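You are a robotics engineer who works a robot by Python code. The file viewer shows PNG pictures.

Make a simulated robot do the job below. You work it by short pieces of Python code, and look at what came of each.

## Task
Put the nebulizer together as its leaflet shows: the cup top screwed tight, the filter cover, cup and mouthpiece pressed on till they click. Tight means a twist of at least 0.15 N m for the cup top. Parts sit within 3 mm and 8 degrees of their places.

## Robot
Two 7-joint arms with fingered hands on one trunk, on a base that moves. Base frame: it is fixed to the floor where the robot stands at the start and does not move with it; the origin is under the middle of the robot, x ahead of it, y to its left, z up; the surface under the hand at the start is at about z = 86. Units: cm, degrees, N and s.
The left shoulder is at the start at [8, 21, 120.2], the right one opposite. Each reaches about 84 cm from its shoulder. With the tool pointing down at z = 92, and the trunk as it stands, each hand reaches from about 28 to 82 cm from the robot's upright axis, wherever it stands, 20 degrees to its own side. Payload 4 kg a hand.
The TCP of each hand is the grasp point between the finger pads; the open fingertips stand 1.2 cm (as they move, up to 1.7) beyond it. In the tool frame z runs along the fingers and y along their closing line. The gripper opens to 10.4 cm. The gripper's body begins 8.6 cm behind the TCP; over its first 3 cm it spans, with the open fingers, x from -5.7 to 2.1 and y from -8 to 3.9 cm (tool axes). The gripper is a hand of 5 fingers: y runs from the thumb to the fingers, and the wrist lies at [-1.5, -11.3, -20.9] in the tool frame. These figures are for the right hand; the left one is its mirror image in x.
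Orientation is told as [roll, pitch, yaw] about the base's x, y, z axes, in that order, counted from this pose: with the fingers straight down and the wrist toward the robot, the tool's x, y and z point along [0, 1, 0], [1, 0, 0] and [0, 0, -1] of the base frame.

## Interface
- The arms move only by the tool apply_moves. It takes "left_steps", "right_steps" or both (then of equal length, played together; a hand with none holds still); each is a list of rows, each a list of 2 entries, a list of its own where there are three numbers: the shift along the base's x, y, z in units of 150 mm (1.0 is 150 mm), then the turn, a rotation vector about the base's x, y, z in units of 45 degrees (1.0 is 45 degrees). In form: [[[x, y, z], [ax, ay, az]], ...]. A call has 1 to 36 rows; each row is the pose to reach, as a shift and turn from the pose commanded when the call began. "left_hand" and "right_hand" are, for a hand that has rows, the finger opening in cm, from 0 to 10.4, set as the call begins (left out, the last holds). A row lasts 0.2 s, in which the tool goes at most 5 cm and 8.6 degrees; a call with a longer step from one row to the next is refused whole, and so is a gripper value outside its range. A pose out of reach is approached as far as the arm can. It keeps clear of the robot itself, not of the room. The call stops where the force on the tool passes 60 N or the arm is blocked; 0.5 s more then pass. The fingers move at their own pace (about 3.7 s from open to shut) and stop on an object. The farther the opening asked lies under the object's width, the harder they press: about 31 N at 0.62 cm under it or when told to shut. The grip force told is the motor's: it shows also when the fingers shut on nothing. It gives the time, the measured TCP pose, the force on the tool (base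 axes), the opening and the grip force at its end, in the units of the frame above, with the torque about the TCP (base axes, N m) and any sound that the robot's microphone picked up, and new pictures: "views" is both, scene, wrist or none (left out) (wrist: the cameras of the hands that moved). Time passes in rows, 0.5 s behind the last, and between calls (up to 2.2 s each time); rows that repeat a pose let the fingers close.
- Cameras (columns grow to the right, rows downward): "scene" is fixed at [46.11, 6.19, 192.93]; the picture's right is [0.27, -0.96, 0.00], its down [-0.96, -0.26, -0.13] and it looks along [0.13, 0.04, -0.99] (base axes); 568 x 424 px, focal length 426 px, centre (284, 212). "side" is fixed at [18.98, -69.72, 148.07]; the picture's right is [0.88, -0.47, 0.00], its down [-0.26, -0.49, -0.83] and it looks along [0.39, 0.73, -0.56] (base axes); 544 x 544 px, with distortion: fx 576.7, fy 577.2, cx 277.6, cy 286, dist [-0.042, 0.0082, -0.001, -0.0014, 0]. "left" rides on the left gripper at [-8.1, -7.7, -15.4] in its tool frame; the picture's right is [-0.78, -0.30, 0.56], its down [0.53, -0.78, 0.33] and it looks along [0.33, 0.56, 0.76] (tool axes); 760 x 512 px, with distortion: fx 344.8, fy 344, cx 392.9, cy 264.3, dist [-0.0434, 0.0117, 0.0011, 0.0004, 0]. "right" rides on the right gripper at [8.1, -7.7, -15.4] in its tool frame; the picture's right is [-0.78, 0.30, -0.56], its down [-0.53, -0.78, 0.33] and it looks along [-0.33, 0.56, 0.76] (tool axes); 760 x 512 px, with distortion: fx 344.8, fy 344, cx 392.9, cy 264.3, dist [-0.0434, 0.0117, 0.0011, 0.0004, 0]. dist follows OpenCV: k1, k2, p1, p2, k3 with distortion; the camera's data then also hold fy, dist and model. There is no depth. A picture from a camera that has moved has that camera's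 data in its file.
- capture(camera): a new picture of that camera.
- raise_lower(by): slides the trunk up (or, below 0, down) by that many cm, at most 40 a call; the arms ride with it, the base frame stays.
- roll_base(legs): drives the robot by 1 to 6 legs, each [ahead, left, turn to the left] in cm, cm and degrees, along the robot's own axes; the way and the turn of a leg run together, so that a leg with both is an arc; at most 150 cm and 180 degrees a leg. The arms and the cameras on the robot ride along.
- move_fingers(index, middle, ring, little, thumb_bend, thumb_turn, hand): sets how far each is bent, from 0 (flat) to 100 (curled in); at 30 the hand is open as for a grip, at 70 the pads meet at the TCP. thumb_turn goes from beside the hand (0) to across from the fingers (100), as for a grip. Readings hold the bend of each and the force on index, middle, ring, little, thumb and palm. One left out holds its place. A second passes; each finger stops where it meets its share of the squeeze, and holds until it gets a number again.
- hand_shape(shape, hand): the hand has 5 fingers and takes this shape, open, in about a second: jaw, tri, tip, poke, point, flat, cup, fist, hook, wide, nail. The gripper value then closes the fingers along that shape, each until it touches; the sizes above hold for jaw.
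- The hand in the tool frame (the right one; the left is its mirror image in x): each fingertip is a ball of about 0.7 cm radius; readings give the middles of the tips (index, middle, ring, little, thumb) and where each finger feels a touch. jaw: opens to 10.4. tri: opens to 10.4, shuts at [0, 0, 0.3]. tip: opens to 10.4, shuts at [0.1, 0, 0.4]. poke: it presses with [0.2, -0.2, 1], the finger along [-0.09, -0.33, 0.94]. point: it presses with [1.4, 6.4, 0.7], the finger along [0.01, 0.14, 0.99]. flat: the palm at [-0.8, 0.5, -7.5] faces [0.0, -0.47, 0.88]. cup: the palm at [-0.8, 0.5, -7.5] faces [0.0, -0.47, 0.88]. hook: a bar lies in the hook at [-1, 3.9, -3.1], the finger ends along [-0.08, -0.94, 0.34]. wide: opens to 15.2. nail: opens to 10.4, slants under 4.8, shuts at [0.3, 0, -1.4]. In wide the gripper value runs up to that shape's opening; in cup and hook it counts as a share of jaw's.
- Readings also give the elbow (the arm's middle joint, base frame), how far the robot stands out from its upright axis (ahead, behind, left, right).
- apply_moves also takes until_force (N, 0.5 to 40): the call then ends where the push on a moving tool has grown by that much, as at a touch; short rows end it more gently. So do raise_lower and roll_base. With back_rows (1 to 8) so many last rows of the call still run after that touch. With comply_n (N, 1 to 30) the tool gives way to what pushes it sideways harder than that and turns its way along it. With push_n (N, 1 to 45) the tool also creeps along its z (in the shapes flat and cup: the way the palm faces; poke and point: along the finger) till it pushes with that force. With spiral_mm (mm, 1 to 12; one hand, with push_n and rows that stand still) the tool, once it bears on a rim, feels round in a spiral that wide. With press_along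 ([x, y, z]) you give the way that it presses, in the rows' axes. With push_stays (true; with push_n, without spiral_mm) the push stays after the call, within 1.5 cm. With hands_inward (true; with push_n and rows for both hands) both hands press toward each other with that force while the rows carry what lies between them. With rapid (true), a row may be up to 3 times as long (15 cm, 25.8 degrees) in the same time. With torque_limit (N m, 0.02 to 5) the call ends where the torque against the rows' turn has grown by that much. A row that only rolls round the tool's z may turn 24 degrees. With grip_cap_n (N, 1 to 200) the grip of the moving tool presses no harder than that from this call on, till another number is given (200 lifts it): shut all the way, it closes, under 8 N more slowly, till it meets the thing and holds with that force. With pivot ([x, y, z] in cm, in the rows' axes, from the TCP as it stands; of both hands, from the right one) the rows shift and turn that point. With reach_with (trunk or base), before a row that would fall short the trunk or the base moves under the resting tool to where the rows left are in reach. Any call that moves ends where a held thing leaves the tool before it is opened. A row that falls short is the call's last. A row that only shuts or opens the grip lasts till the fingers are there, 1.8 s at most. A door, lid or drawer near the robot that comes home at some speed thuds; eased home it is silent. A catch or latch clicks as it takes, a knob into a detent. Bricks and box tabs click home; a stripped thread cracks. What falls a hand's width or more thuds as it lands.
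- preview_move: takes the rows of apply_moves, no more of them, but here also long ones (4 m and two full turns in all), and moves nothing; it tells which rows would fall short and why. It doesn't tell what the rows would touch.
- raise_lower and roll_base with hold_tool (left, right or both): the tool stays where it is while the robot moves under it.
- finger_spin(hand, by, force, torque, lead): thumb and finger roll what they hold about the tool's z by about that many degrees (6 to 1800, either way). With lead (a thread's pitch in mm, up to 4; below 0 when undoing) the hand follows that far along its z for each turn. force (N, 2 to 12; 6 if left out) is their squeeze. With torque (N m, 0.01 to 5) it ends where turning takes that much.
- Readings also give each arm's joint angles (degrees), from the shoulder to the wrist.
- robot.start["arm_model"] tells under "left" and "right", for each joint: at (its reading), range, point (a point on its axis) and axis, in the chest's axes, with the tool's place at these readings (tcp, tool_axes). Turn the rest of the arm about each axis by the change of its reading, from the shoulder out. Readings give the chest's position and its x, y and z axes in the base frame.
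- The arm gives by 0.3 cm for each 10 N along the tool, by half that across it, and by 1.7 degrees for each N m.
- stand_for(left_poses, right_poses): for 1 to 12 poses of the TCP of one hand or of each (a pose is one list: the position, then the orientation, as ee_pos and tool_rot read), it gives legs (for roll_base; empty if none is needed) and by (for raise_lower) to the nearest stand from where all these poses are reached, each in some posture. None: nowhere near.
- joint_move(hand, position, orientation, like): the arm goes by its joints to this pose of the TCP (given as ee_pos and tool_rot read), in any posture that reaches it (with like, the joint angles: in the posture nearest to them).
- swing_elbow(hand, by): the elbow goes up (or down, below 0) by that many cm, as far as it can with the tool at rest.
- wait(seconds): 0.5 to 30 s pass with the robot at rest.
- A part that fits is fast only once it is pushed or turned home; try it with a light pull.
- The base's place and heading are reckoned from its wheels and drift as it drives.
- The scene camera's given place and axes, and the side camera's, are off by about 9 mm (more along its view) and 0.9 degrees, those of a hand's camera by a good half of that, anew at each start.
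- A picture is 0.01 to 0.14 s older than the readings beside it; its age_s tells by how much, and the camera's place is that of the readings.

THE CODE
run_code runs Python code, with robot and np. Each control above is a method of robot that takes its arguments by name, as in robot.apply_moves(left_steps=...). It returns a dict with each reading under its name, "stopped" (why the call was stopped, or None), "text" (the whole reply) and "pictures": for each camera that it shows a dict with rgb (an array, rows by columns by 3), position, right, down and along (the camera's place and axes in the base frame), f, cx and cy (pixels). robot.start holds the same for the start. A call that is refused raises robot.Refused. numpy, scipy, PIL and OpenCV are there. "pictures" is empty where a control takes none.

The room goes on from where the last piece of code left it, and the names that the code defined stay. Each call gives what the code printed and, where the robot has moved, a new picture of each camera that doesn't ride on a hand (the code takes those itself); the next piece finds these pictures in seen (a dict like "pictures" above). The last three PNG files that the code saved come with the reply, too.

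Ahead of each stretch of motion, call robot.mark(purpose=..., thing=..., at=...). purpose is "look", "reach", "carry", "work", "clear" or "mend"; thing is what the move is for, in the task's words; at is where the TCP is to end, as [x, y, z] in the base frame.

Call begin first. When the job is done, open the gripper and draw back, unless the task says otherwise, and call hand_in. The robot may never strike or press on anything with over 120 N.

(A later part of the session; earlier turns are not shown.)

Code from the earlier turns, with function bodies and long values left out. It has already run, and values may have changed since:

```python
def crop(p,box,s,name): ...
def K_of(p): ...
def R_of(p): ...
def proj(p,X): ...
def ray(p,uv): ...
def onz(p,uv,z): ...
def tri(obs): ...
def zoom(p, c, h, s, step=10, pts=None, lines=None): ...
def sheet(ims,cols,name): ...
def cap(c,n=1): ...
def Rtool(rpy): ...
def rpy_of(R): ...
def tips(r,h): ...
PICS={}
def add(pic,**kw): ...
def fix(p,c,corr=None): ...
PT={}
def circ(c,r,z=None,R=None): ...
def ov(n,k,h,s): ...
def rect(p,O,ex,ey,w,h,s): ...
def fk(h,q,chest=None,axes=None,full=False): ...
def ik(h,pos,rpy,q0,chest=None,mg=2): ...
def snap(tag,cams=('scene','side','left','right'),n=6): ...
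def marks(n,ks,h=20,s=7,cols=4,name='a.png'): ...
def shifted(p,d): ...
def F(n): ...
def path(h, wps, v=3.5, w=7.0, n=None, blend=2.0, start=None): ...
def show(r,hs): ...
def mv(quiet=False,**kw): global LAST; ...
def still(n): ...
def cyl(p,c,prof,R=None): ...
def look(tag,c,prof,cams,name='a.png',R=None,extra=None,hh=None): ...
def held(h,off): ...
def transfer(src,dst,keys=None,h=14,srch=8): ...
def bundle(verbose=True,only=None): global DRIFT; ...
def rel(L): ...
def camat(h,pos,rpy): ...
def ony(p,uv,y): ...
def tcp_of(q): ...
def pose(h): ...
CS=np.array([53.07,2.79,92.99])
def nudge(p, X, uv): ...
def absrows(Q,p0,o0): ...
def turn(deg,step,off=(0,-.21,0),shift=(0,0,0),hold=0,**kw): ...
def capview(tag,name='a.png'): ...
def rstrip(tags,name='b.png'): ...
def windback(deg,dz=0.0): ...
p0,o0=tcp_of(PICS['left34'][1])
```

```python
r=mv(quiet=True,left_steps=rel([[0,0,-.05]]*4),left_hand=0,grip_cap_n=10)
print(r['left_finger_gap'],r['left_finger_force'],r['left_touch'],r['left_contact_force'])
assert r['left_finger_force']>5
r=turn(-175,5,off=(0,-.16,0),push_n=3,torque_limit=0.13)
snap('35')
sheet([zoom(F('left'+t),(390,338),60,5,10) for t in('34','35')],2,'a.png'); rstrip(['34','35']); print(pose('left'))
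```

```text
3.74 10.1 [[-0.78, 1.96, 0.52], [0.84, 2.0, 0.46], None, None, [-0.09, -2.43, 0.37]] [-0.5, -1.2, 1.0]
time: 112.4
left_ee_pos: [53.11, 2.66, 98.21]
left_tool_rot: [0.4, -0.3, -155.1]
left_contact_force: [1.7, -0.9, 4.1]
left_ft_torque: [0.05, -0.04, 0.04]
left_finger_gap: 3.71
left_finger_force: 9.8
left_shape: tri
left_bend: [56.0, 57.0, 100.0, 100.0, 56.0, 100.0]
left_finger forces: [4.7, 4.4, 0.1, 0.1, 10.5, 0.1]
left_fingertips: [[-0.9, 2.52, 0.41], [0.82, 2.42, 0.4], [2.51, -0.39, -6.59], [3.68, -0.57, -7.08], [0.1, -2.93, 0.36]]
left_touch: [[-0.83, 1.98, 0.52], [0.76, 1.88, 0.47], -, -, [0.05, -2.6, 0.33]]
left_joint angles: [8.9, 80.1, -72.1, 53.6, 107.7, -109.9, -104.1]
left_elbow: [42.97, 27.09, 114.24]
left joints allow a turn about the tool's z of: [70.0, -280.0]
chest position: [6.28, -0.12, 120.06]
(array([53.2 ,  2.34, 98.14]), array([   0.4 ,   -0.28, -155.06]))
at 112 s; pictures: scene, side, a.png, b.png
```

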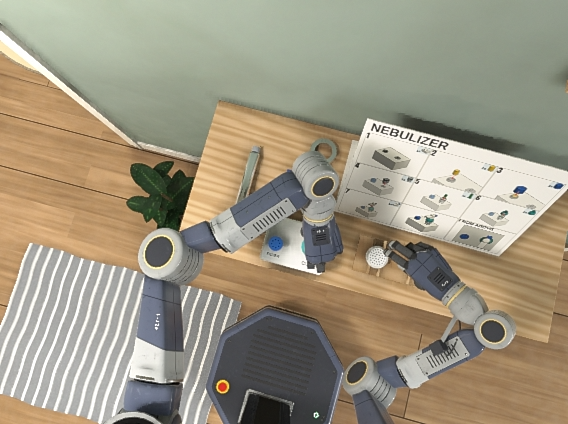

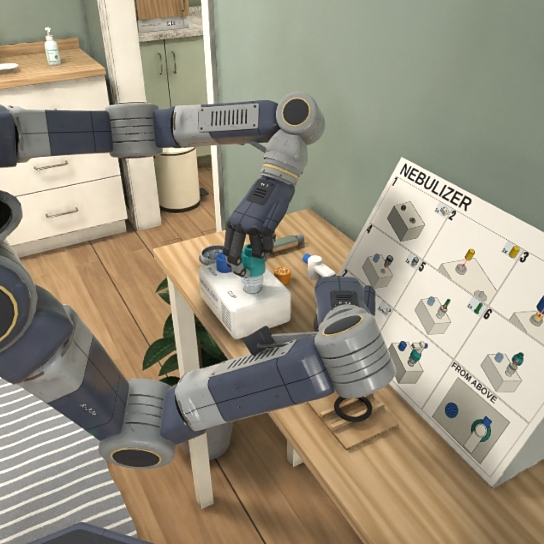

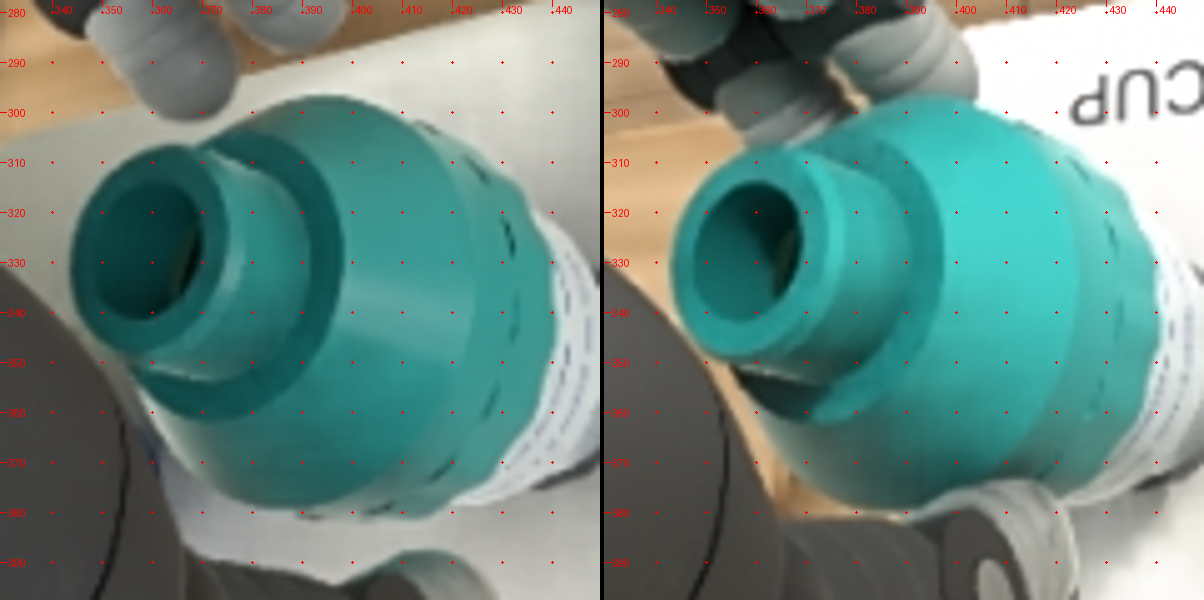

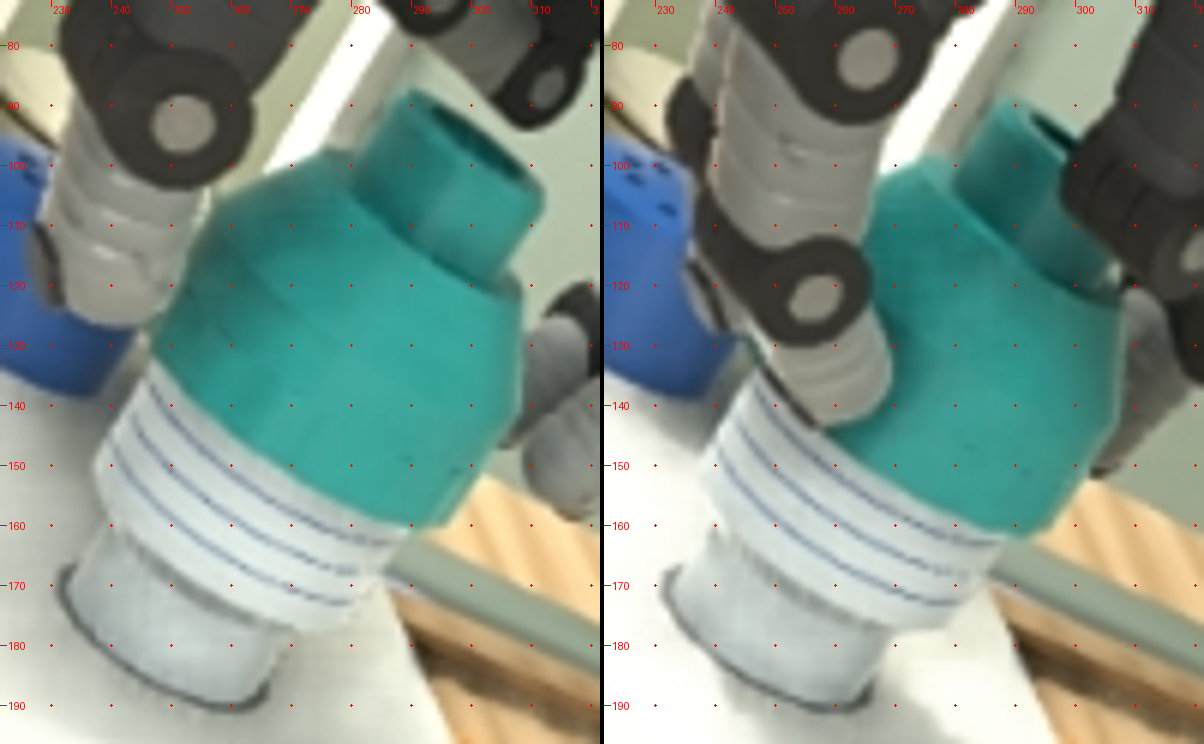

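```python
def windback(deg,dz=0.0,off=-.16):
    p0,o0=pose('left'); pv=Rtool(o0)@np.array([0,off,0]); n=int(np.ceil(deg/14))+1
    w=np.ones(n); w[[0,-1]]=.5; a=np.cumsum(w)/w.sum()*deg
    return mv(quiet=True,left_steps=rel([[0,0,dz]]*3+[[0,0,dz,0,0,x] for x in a]),pivot=pv.tolist(),left_hand=6.0)
r=windback(175,0.05); print(r['left_ee_pos'],r['left_tool_rot'],r['left_contact_force'])
assert not r['stopped']
snap('36',('left','right'))
r=mv(quiet=True,left_steps=rel([[0,0,-.05]]*4),left_hand=0,grip_cap_n=10)
print(r['left_finger_gap'],r['left_finger_force'],r['left_touch'],r['left_contact_force'])
assert r['left_finger_force']>5
r=turn(-175,5,off=(0,-.16,0),push_n=3,torque_limit=0.13)
snap('37')
sheet([zoom(F('left'+t),(390,338),60,5,10) for t in('36','37')],2,'a.png'); rstrip(['36','37']); print(pose('left'))
```

```text
[53.37, 2.93, 98.17] [-0.1, -0.2, 20.2] [-0.3, 0.7, -0.1]
3.79 9.8 [[-0.75, 2.08, 0.45], [0.64, 1.92, 0.43], None, None, [-0.01, -2.48, 0.27]] [0.9, 0.3, 0.7]
time: 127.5
left_ee_pos: [53.0, 2.56, 97.85]
left_tool_rot: [0.4, -0.4, -154.8]
left_contact_force: [2.8, -1.6, 3.0]
left_ft_torque: [0.02, -0.02, 0.09]
left_finger_gap: 3.76
left_finger_force: 11.1
left_shape: tri
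left_bend: [56.0, 57.0, 100.0, 100.0, 55.0, 100.0]
left_finger forces: [4.5, 5.8, 0.0, 0.1, 11.2, 0.0]
left_fingertips: [[-0.8, 2.57, 0.45], [0.89, 2.36, 0.42], [2.53, -0.48, -6.61], [3.67, -0.59, -6.97], [-0.1, -3.02, 0.28]]
left_touch: [[-0.61, 2.12, 0.44], [0.72, 1.9, 0.38], -, -, [-0.07, -2.46, 0.29]]
left_joint angles: [8.9, 79.9, -72.3, 53.7, 107.6, -109.6, -104.1]
left_elbow: [42.71, 27.65, 114.26]
left joints allow a turn about the tool's z of: [70.0, -280.0]
chest position: [6.19, -0.1, 120.16]
(array([53.26,  2.28, 97.75]), array([   0.38,   -0.34, -154.73]))
at 127 s; pictures: scene, side, a.png, b.png
```

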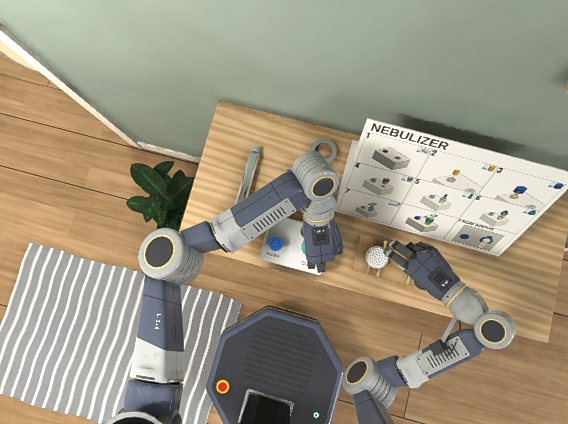

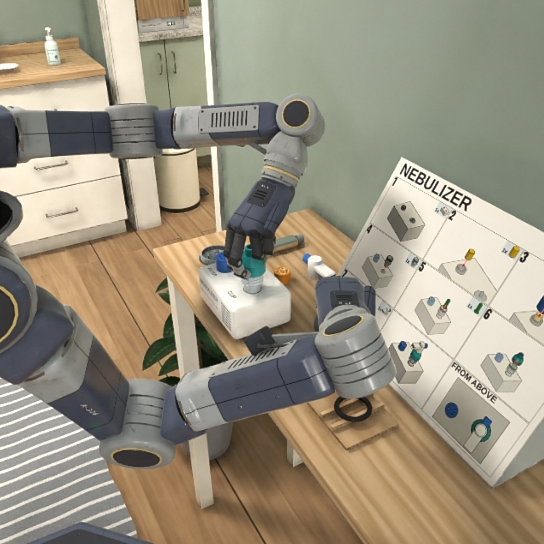

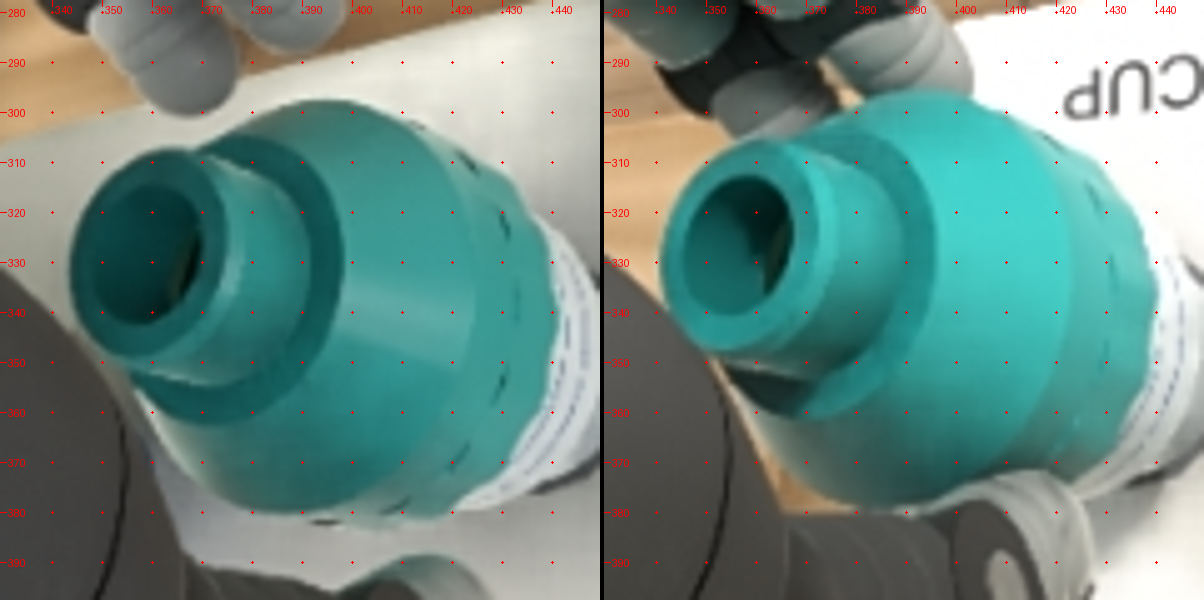

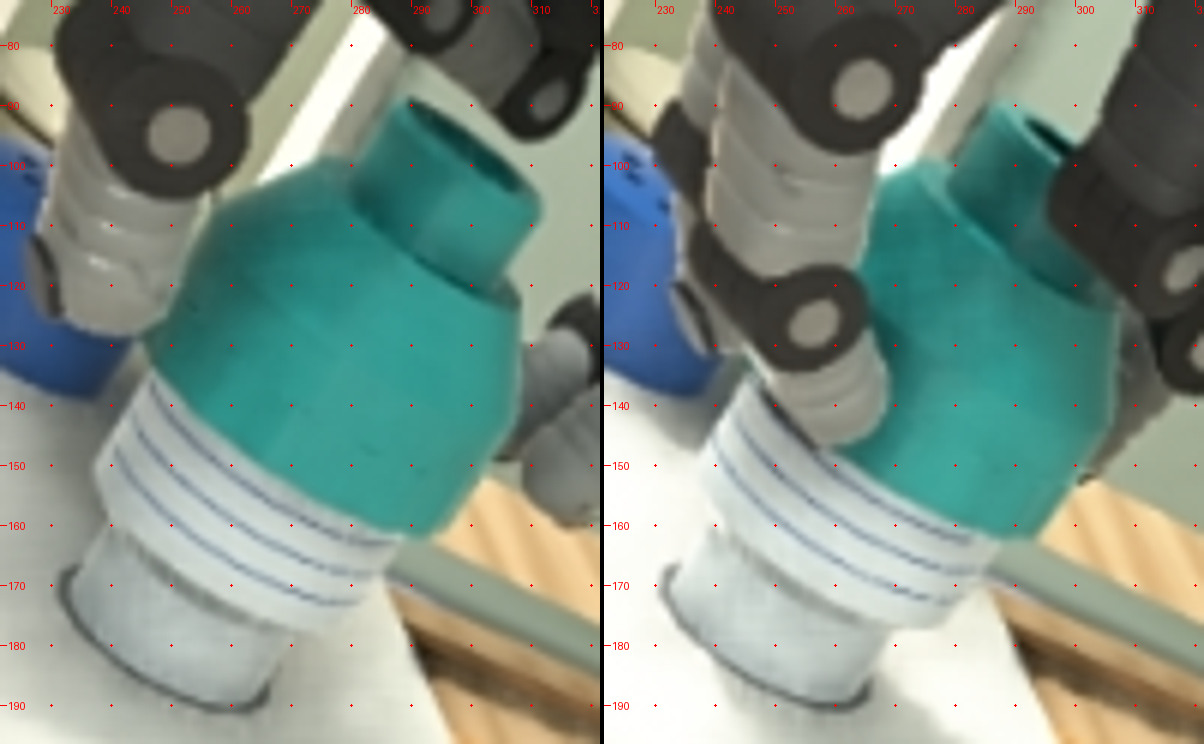

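```python
p0,o0=pose('left'); pv=Rtool(o0)@np.array([0,-.16,0])
L=[[.03,-.02,0]]*3+[[.03,-.02,0,0,0,-a] for a in np.arange(1,15.1,1)]
r=mv(left_steps=rel(L),pivot=pv.tolist(),grip_cap_n=24,torque_limit=0.16)
snap('38')
sheet([zoom(F('left'+t),(400,338),60,5,10) for t in('37','38')],2,'a.png')
sheet([zoom(PICS['right'+t][1],(258,165),30,8,10) for t in('33','34','35','36','37','38')],3,'b.png')
```

```text
time: 133.3
left_ee_pos: [52.97, 2.56, 97.86]
left_tool_rot: [0.3, -0.1, -169.4]
left_contact_force: [2.5, -4.5, 2.7]
left_ft_torque: [-0.03, -0.05, 0.25]
left_finger_gap: 3.32
left_finger_force: 24.2
left_shape: tri
left_bend: [57.0, 58.0, 100.0, 100.0, 55.0, 100.0]
left_finger forces: [10.1, 12.9, 0.0, 0.0, 24.0, 0.1]
left_fingertips: [[-0.91, 2.44, 0.41], [0.82, 2.3, 0.38], [2.47, -0.48, -6.45], [3.67, -0.59, -6.97], [-0.05, -2.95, 0.33]]
left_touch: [[-0.79, 1.99, 0.45], [0.62, 1.88, 0.43], -, -, [-0.07, -2.42, 0.3]]
left_joint angles: [4.7, 86.8, -85.5, 48.4, 116.4, -111.5, -119.7]
left_elbow: [43.64, 25.41, 118.4]
left joints allow a turn about the tool's z of: [50.0, -280.0]
chest position: [6.18, -0.14, 120.11]
at 133 s; pictures: scene, side, a.png, b.png
```

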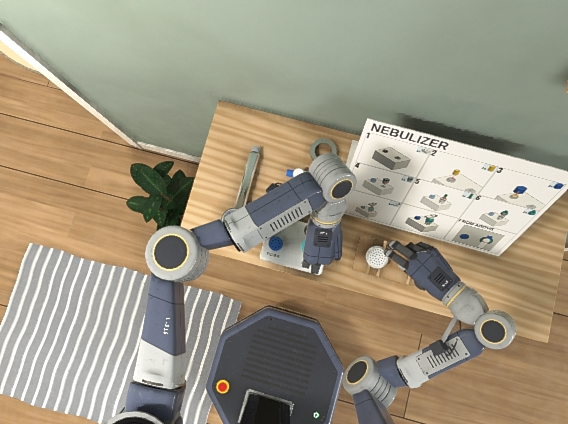

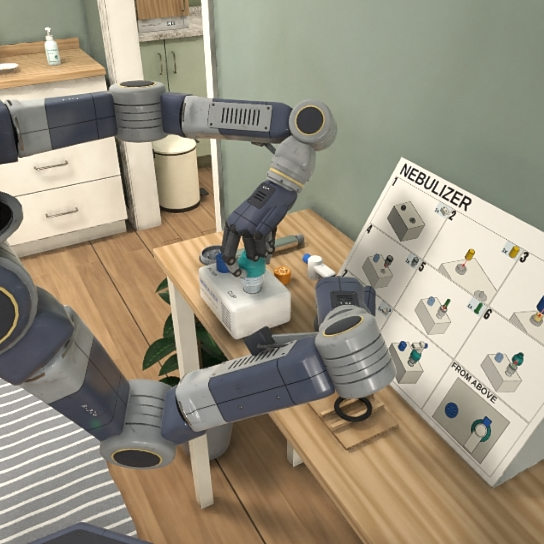

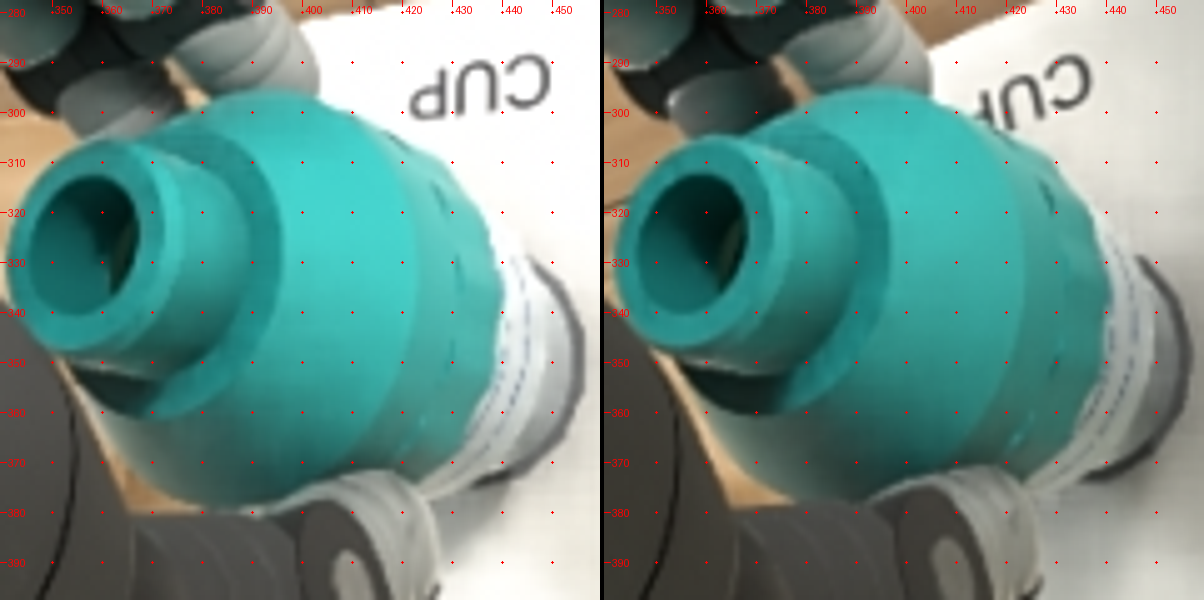

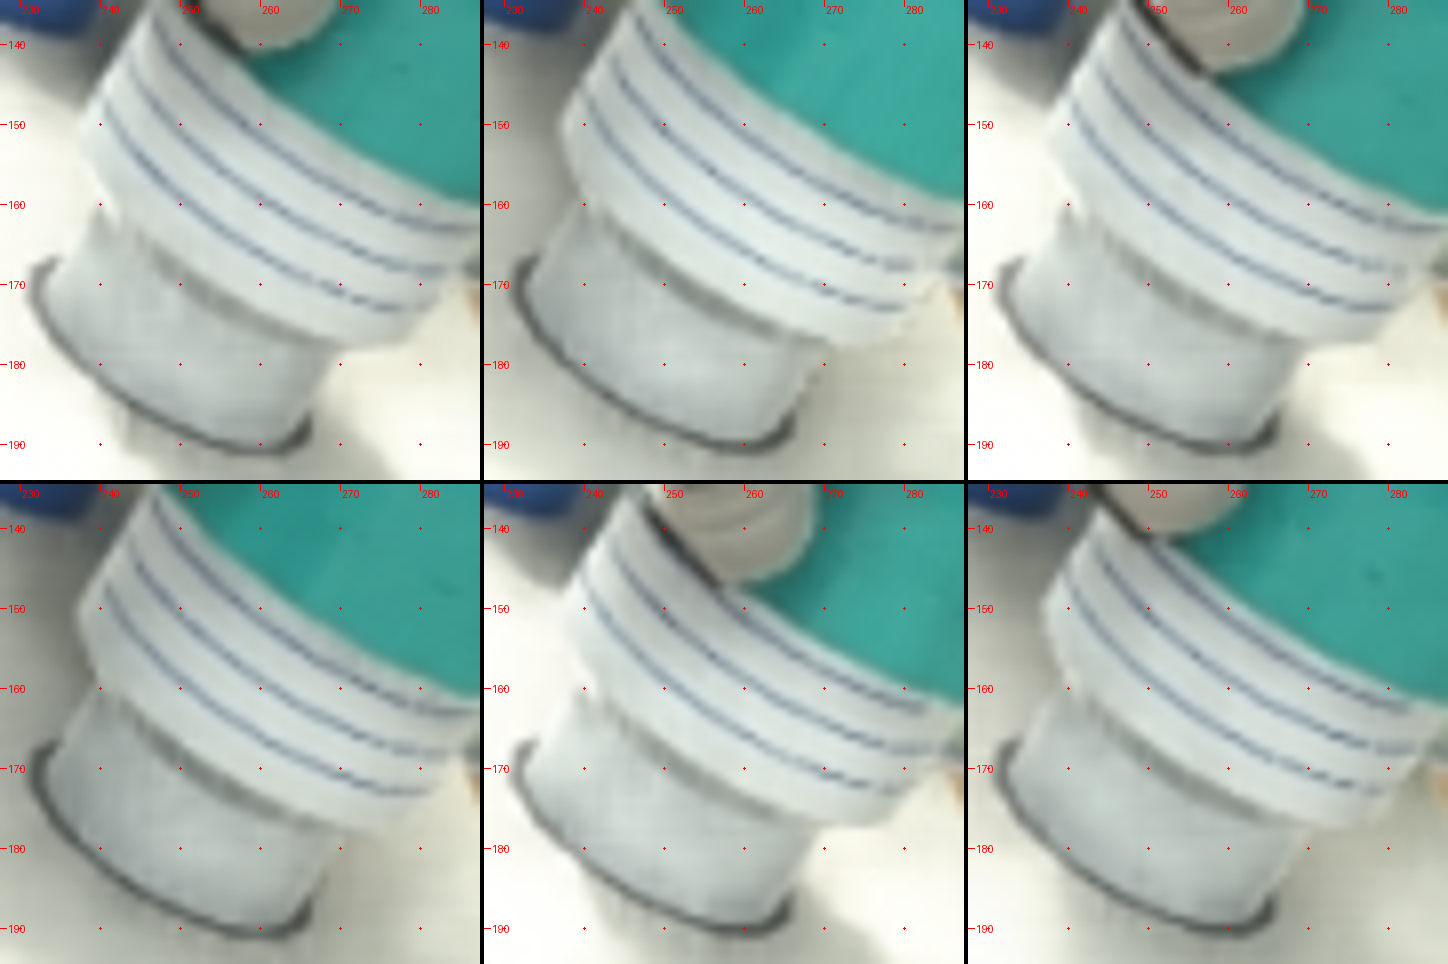

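```python
r=robot.wait(seconds=0.5); LAST=r; show(r,['left'])
p=F('left8')
sheet([rect(F(n),[75,16,z],[0,-1,0],[-1,0,0],14,10,42) for n,z in(('left8',88.9),('right1',88.9),('scene7',88.9),('scene36',88.9))],2,'a.png')
```

```text
time: 133.8
left_ee_pos: [52.98, 2.59, 97.86]
left_tool_rot: [0.3, -0.1, -169.5]
left_contact_force: [2.0, -3.2, 3.4]
left_mean force: [2.52, -4.5, 3.0]
left_ft_torque: [0.03, -0.04, 0.21]
left_finger_gap: 3.32
left_finger_force: 23.9
left_shape: tri
left_bend: [56.0, 58.0, 100.0, 100.0, 55.0, 100.0]
left_finger forces: [10.8, 14.0, 0.0, 0.0, 24.6, 0.0]
left_fingertips: [[-0.77, 2.49, 0.38], [0.82, 2.3, 0.38], [2.47, -0.48, -6.45], [3.67, -0.59, -6.97], [-0.05, -2.95, 0.33]]
left_touch: [[-0.56, 2.15, 0.41], [0.72, 1.87, 0.33], -, -, [-0.12, -2.36, 0.37]]
left_joint angles: [4.7, 86.8, -85.5, 48.3, 116.3, -111.5, -119.8]
left_elbow: [43.64, 25.41, 118.4]
chest position: [6.18, -0.12, 120.11]
Traceback (most recent call last):
  File "code63", line 4, in <module>
    sheet([rect(F(n),[75,16,z],[0,-1,0],[-1,0,0],14,10,42) for n,z in(('left8',88.9),('right1',88.9),('scene7',88.9),('scene36',88.9))],2,'a.png')
                ~^^^
  File "code12", line 13, in F
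    c,p=PICS[n]
        ~~~~^^^
KeyError: 'scene36'
at 134 s; pictures: scene, side
```

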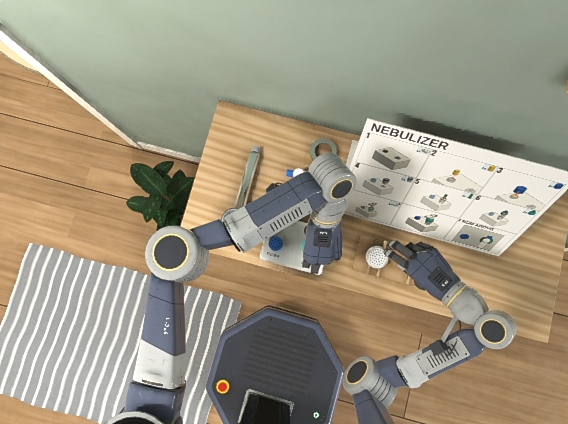

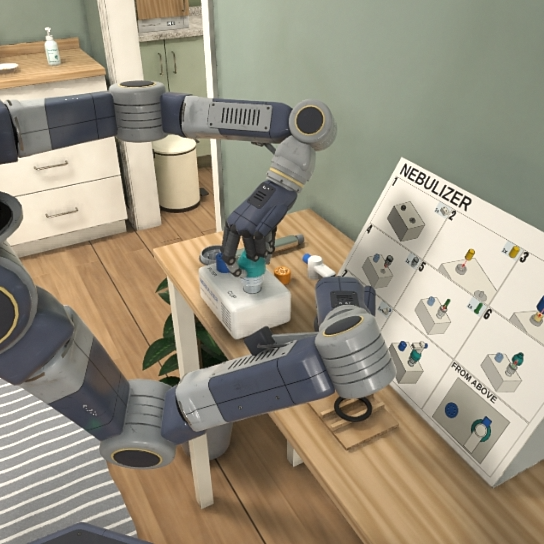

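```python
sheet([rect(F(n),[75,16,z],[0,-1,0],[-1,0,0],14,10,42) for n,z in(('left8',88.9),('right1',88.9),('scene7',88.9),('scene32',88.9))],2,'a.png')
sheet([rect(F(n),[62,18,92.7],[0,-1,0],[-1,0,0],22,18,27) for n in ('right0','scene2','left36','left38')],2,'b.png')
```

```text
at 134 s; pictures: a.png, b.png
```

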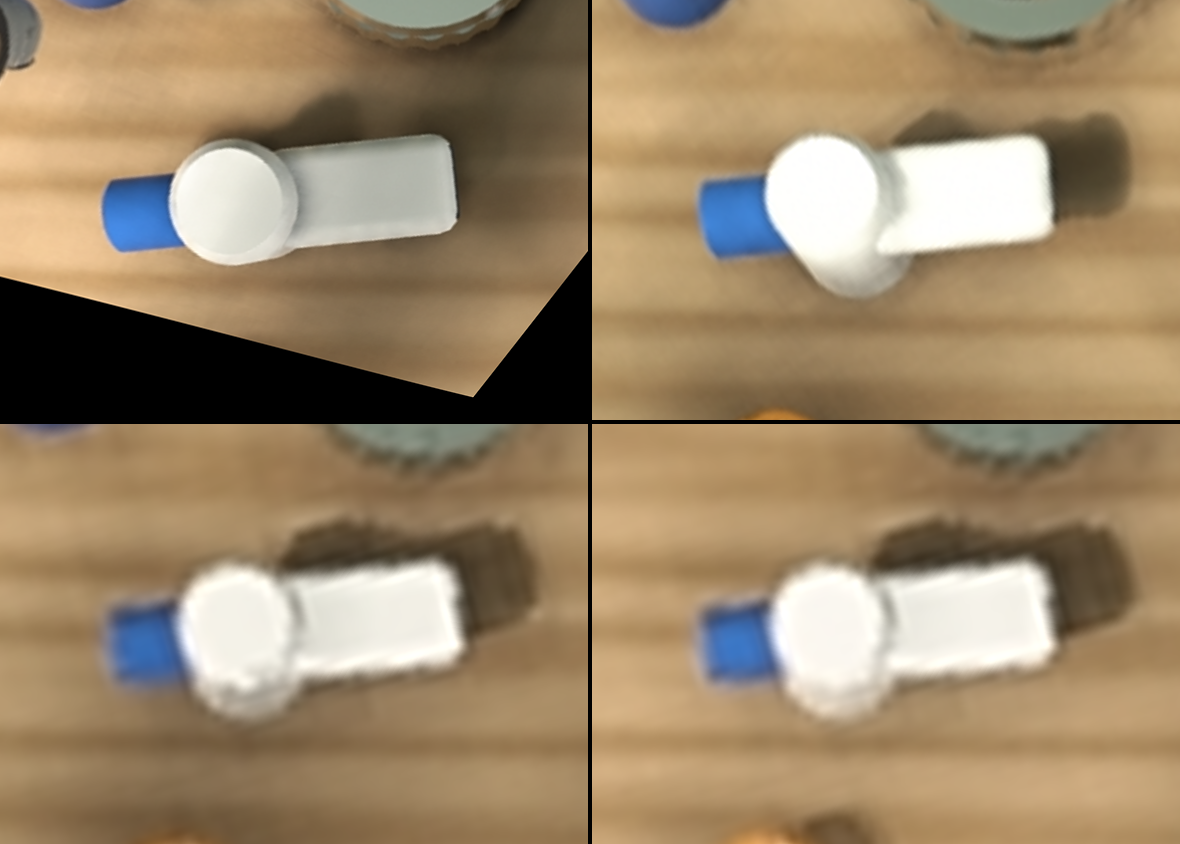

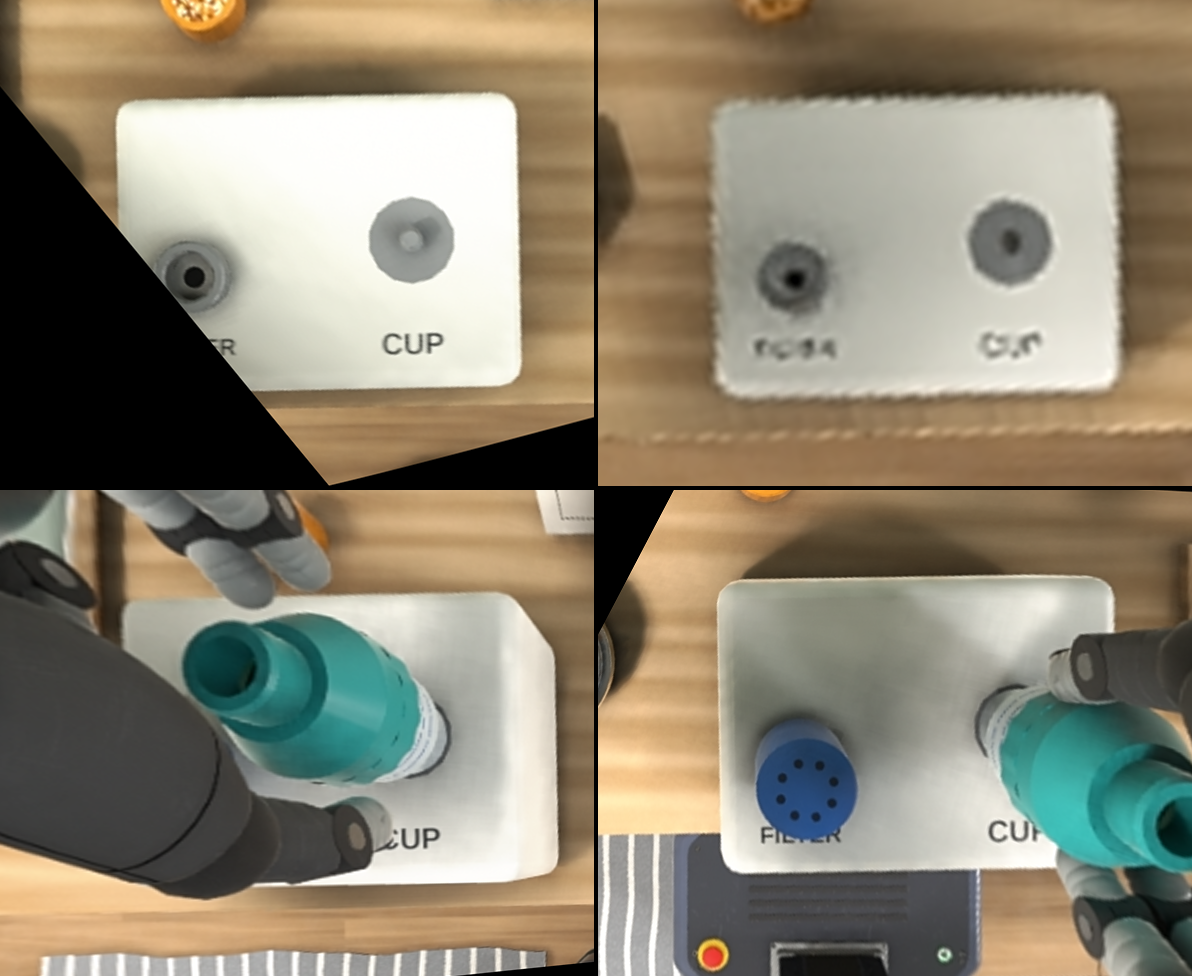

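```python
c=PT['mouth']; p0,o0=pose('left')
robot.mark(purpose='clear',thing='cup top',at=[p0[0],p0[1],103])
r=mv(quiet=True,left_steps=rel([[.03,-.06,.08]]*4+[[.03,-.06,z,0,0,a] for z,a in((.8,2),(2.2,7),(3.8,14),(5.3,21))]),left_hand=6.0)
print(r['left_finger_gap'],r['left_contact_force'],[l for l in r['text'].split('\n') if 'heard' in l])
assert not r['stopped']
p0,o0=pose('left')
robot.mark(purpose='reach',thing='mouthpiece',at=[c[0],c[1],88.9])
rows=path('left',[[62,8,103,0,0,-70],[c[0]-.5,c[1],97,0,0,-5],[c[0],c[1],92.2,0,0,5]],w=7.5,blend=2)
pv=robot.preview_move(left_steps=rows)['text']; print(len(rows),pv)
assert 'every row is in reach' in pv
r=mv(left_steps=rows,left_hand=4.6)
snap('39')
MP=[(1.4,0),(1.42,3.6),(1.2,3.78)]
look('39',[c[0],c[1],86],MP,['left','side','right'],hh=75)
rstrip(['38','39']); print(pose('left'))
```

```text
6.07 [0.7, 0.0, -0.7] []
23 every row is in reach
left fingertips at the last pose, as now bent (base frame): [[73.9, 10.2, 91.8], [73.7, 11.9, 91.7], [69.2, 13.1, 97.8], [69.0, 14.3, 98.4], [66.3, 10.4, 91.9]]
time: 140.8
left_ee_pos: [70.24, 10.73, 92.22]
left_tool_rot: [0.2, 0.1, 4.9]
left_contact_force: [-0.3, -0.2, -0.3]
left_ft_torque: [0.0, 0.02, 0.02]
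left_finger_gap: 4.57
left_finger_force: 0.0
left_shape: tri
left_bend: [53.0, 52.0, 95.0, 96.0, 52.0, 100.0]
left_finger forces: [0.0, 0.0, 0.0, 0.0, 0.0, 0.0]
left_fingertips: [[-0.94, 3.09, 0.41], [0.9, 3.03, 0.44], [2.57, -0.78, -5.45], [3.69, -0.79, -6.15], [0.0, -3.0, 0.36]]
left_joint angles: [20.4, 96.9, -114.7, 72.6, 66.7, -51.2, 72.5]
left_elbow: [40.78, 33.04, 124.47]
left joints allow a turn about the tool's z of: [100.0, -80.0]
chest position: [6.34, -0.02, 120.08]
(array([70.19, 10.82, 92.16]), array([ 0.23, -0.13,  4.79]))
at 141 s; pictures: scene, side, a.png, b.png
```

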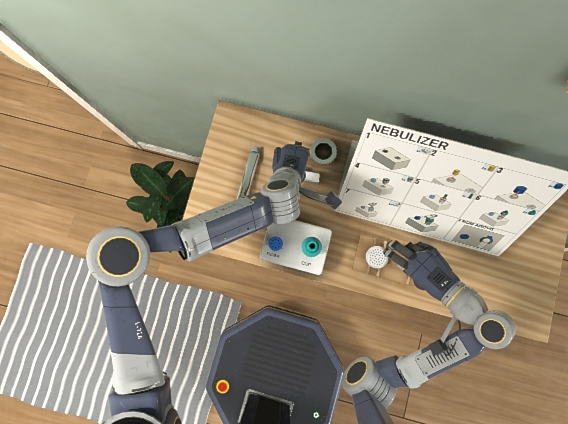

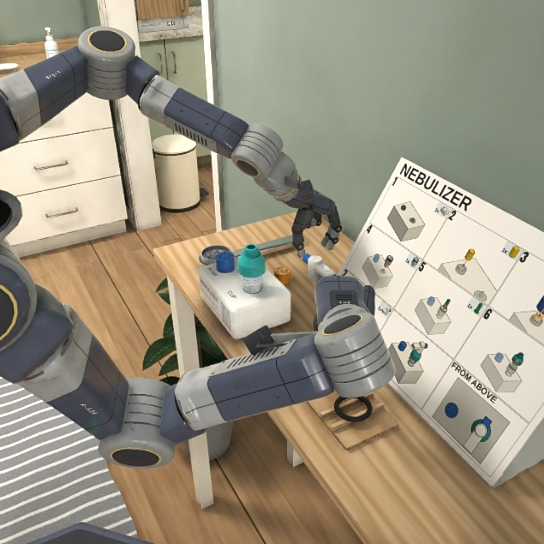

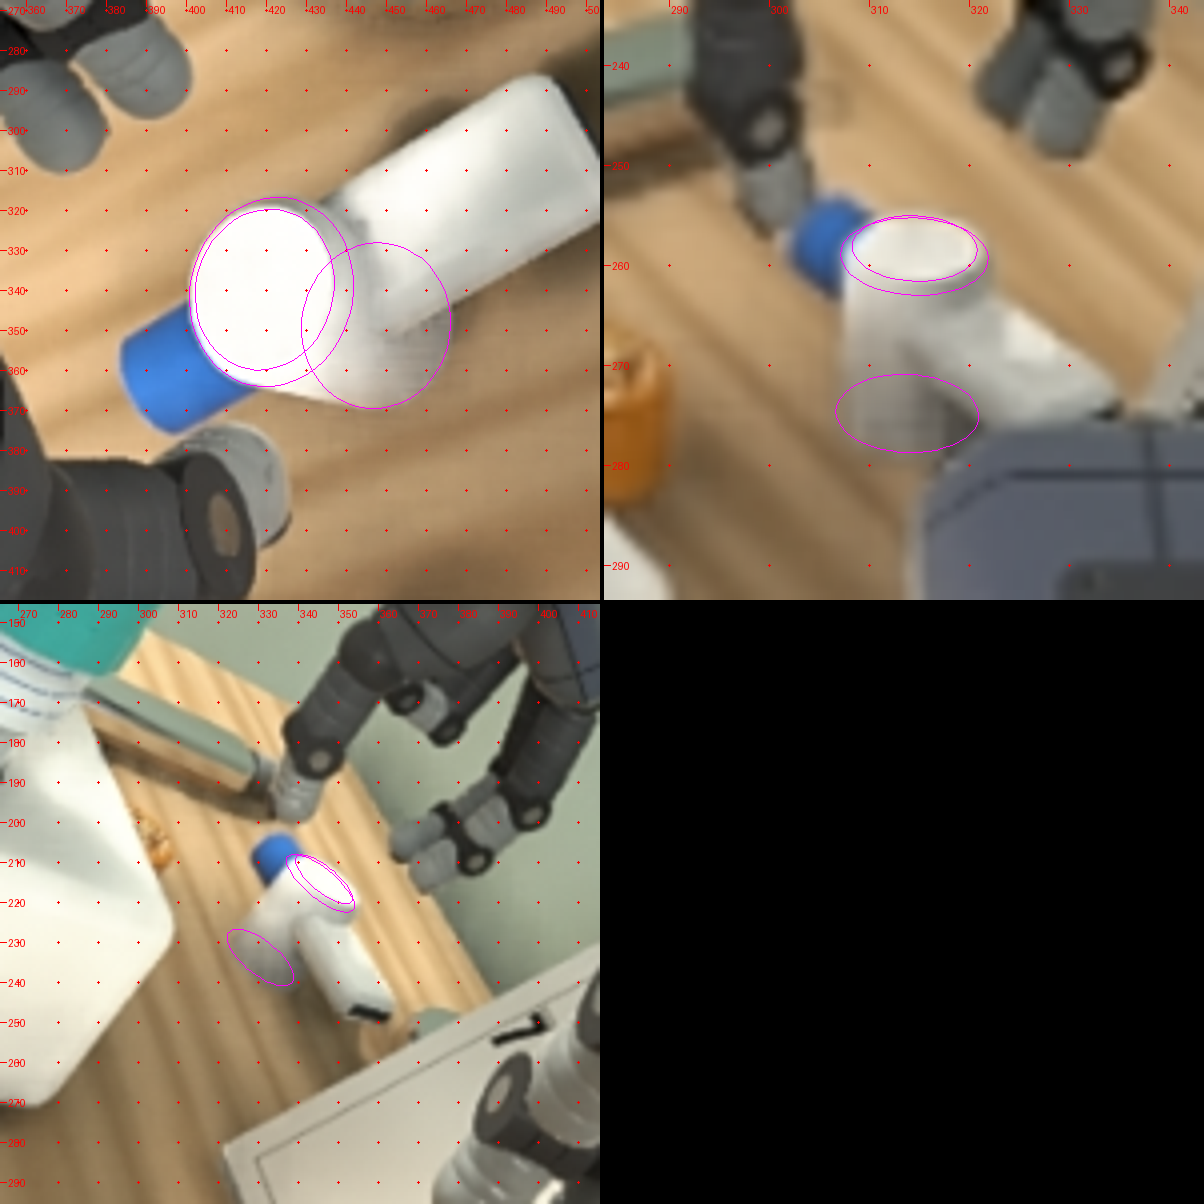

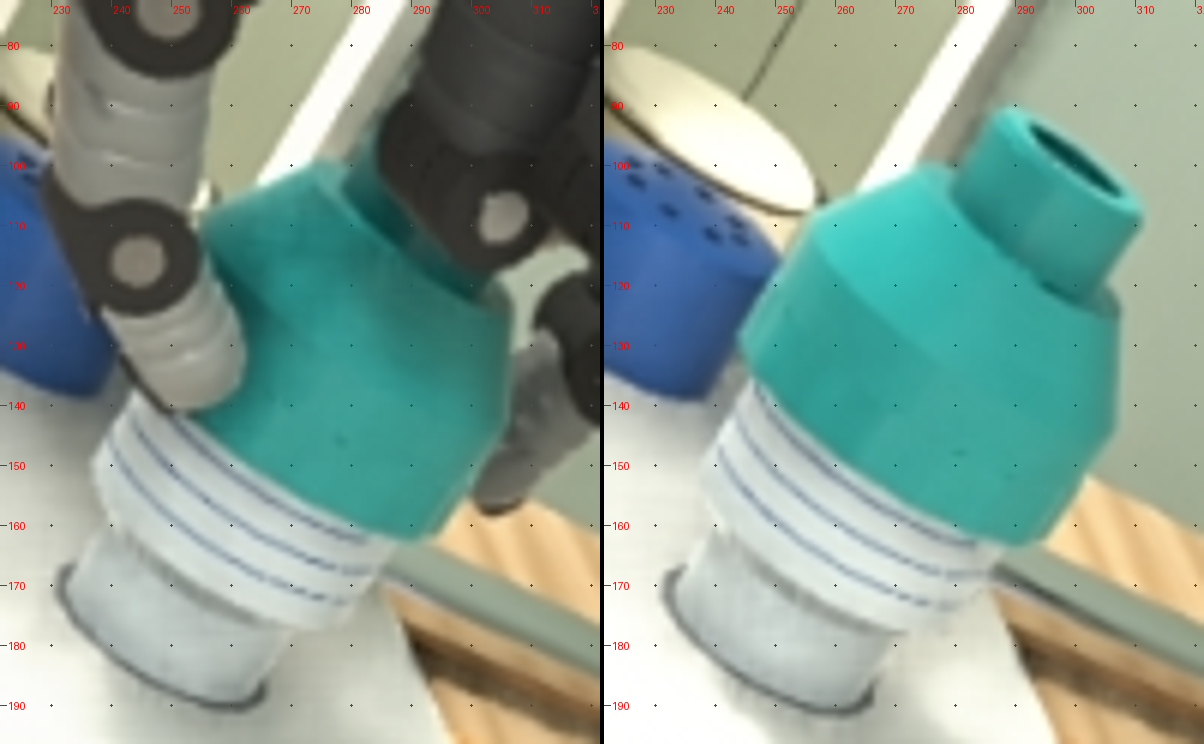

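```python
r=mv(left_steps=rel([[-.03*f,-.46*f,-z,-.2*f,.1*f,.2*f] for f,z in((.6,.5),(1,1.4),(1,2.3),(1,3.0),(1,3.3))]))
snap('40',('left','side','right'))
look('40',[c[0],c[1],86],MP,['left','side'],hh=75); print(pose('left'))
```

```text
time: 142.1
left_ee_pos: [70.2, 10.21, 88.77]
left_tool_rot: [0.1, 0.2, 5.1]
left_contact_force: [0.0, -0.4, -0.2]
left_ft_torque: [0.02, -0.04, 0.0]
left_finger_gap: 4.57
left_finger_force: 0.1
left_shape: tri
left_bend: [53.0, 52.0, 95.0, 96.0, 52.0, 100.0]
left_finger forces: [0.0, 0.0, 0.1, 0.0, 0.1, 0.0]
left_fingertips: [[-0.94, 3.09, 0.41], [0.9, 3.03, 0.44], [2.57, -0.78, -5.45], [3.69, -0.79, -6.15], [0.0, -3.0, 0.36]]
left_joint angles: [18.8, 92.5, -116.0, 70.0, 62.7, -49.7, 74.7]
left_elbow: [41.75, 32.53, 122.12]
left joints allow a turn about the tool's z of: [30.0, -80.0]
chest position: [6.35, -0.02, 120.08]
(array([70.18, 10.35, 88.82]), array([0.25, 0.12, 5.13]))
at 142 s; pictures: scene, side, a.png
```

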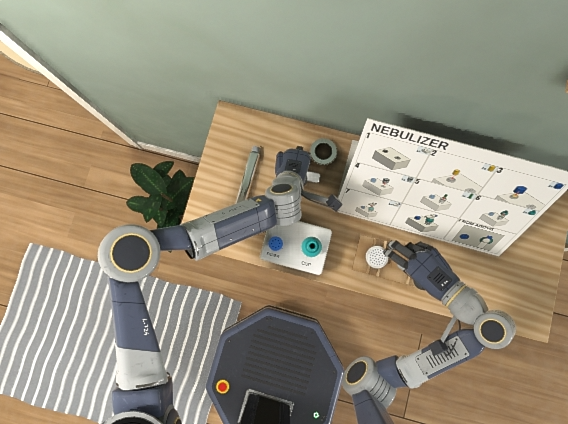

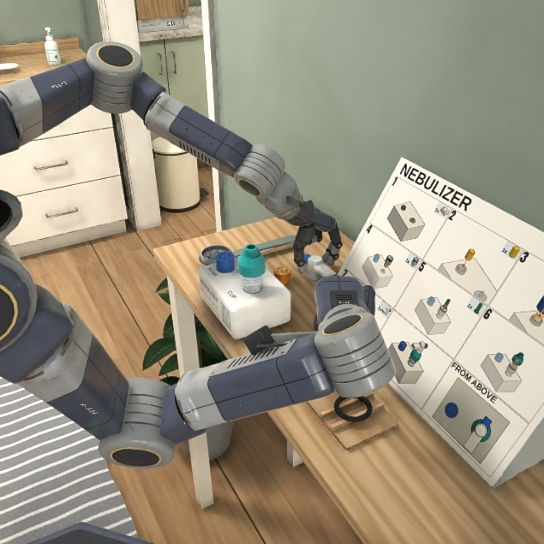

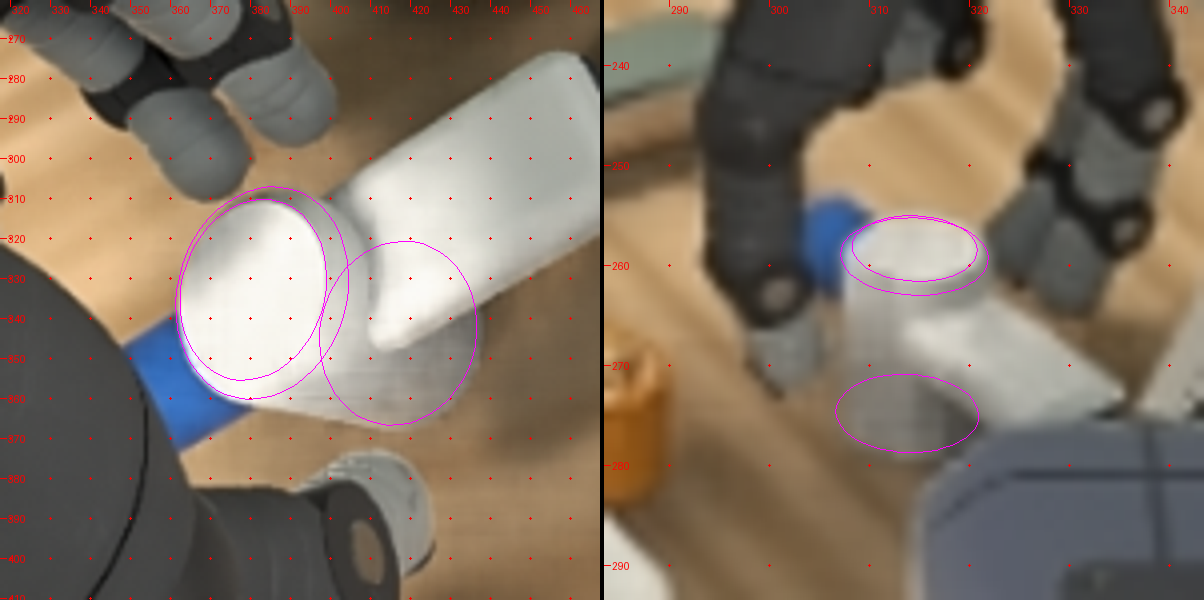

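```python
r=mv(left_steps=still(3),left_hand=0,grip_cap_n=7)
snap('41')
look('41',[c[0],c[1],86],MP,['left','side'],hh=75); print(pose('left'))
sheet([rect(F(n),[75,16,88.9],[0,-1,0],[-1,0,0],14,10,42) for n in('left40','left41')],2,'b.png')
sheet([zoom(F('scene41'),(311,245),15,16,5),zoom(F('side41'),(250,248),15,16,5),zoom(F('right41'),(300,100),15,16,5)],3,'c.png')
```

```text
time: 144.2
left_ee_pos: [70.29, 10.24, 89.0]
left_tool_rot: [0.1, 0.2, 5.1]
left_contact_force: [-0.1, 0.8, 0.1]
left_mean force: [0.03, -0.06, 0.35]
left_ft_torque: [0.0, -0.03, -0.01]
left_finger_gap: 2.01
left_finger_force: 7.8
left_shape: tri
left_bend: [61.0, 62.0, 100.0, 100.0, 61.0, 100.0]
left_finger forces: [3.6, 3.8, 0.1, 0.0, 6.7, 0.0]
left_fingertips: [[-0.84, 1.66, 0.42], [0.89, 1.71, 0.4], [2.47, -0.61, -6.2], [3.63, -0.65, -6.76], [0.02, -1.97, 0.31]]
left_touch: [[-0.71, 1.38, 0.31], [0.59, 1.24, 0.4], -, -, [-0.05, -1.58, 0.28]]
left_joint angles: [18.8, 92.5, -116.0, 70.0, 62.7, -49.7, 74.8]
left_elbow: [41.75, 32.53, 122.12]
left joints allow a turn about the tool's z of: [30.0, -80.0]
chest position: [6.34, -0.02, 120.08]
(array([70.19, 10.36, 88.87]), array([0.23, 0.07, 5.15]))
at 144 s; pictures: scene, side, a.png, b.png, c.png
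```

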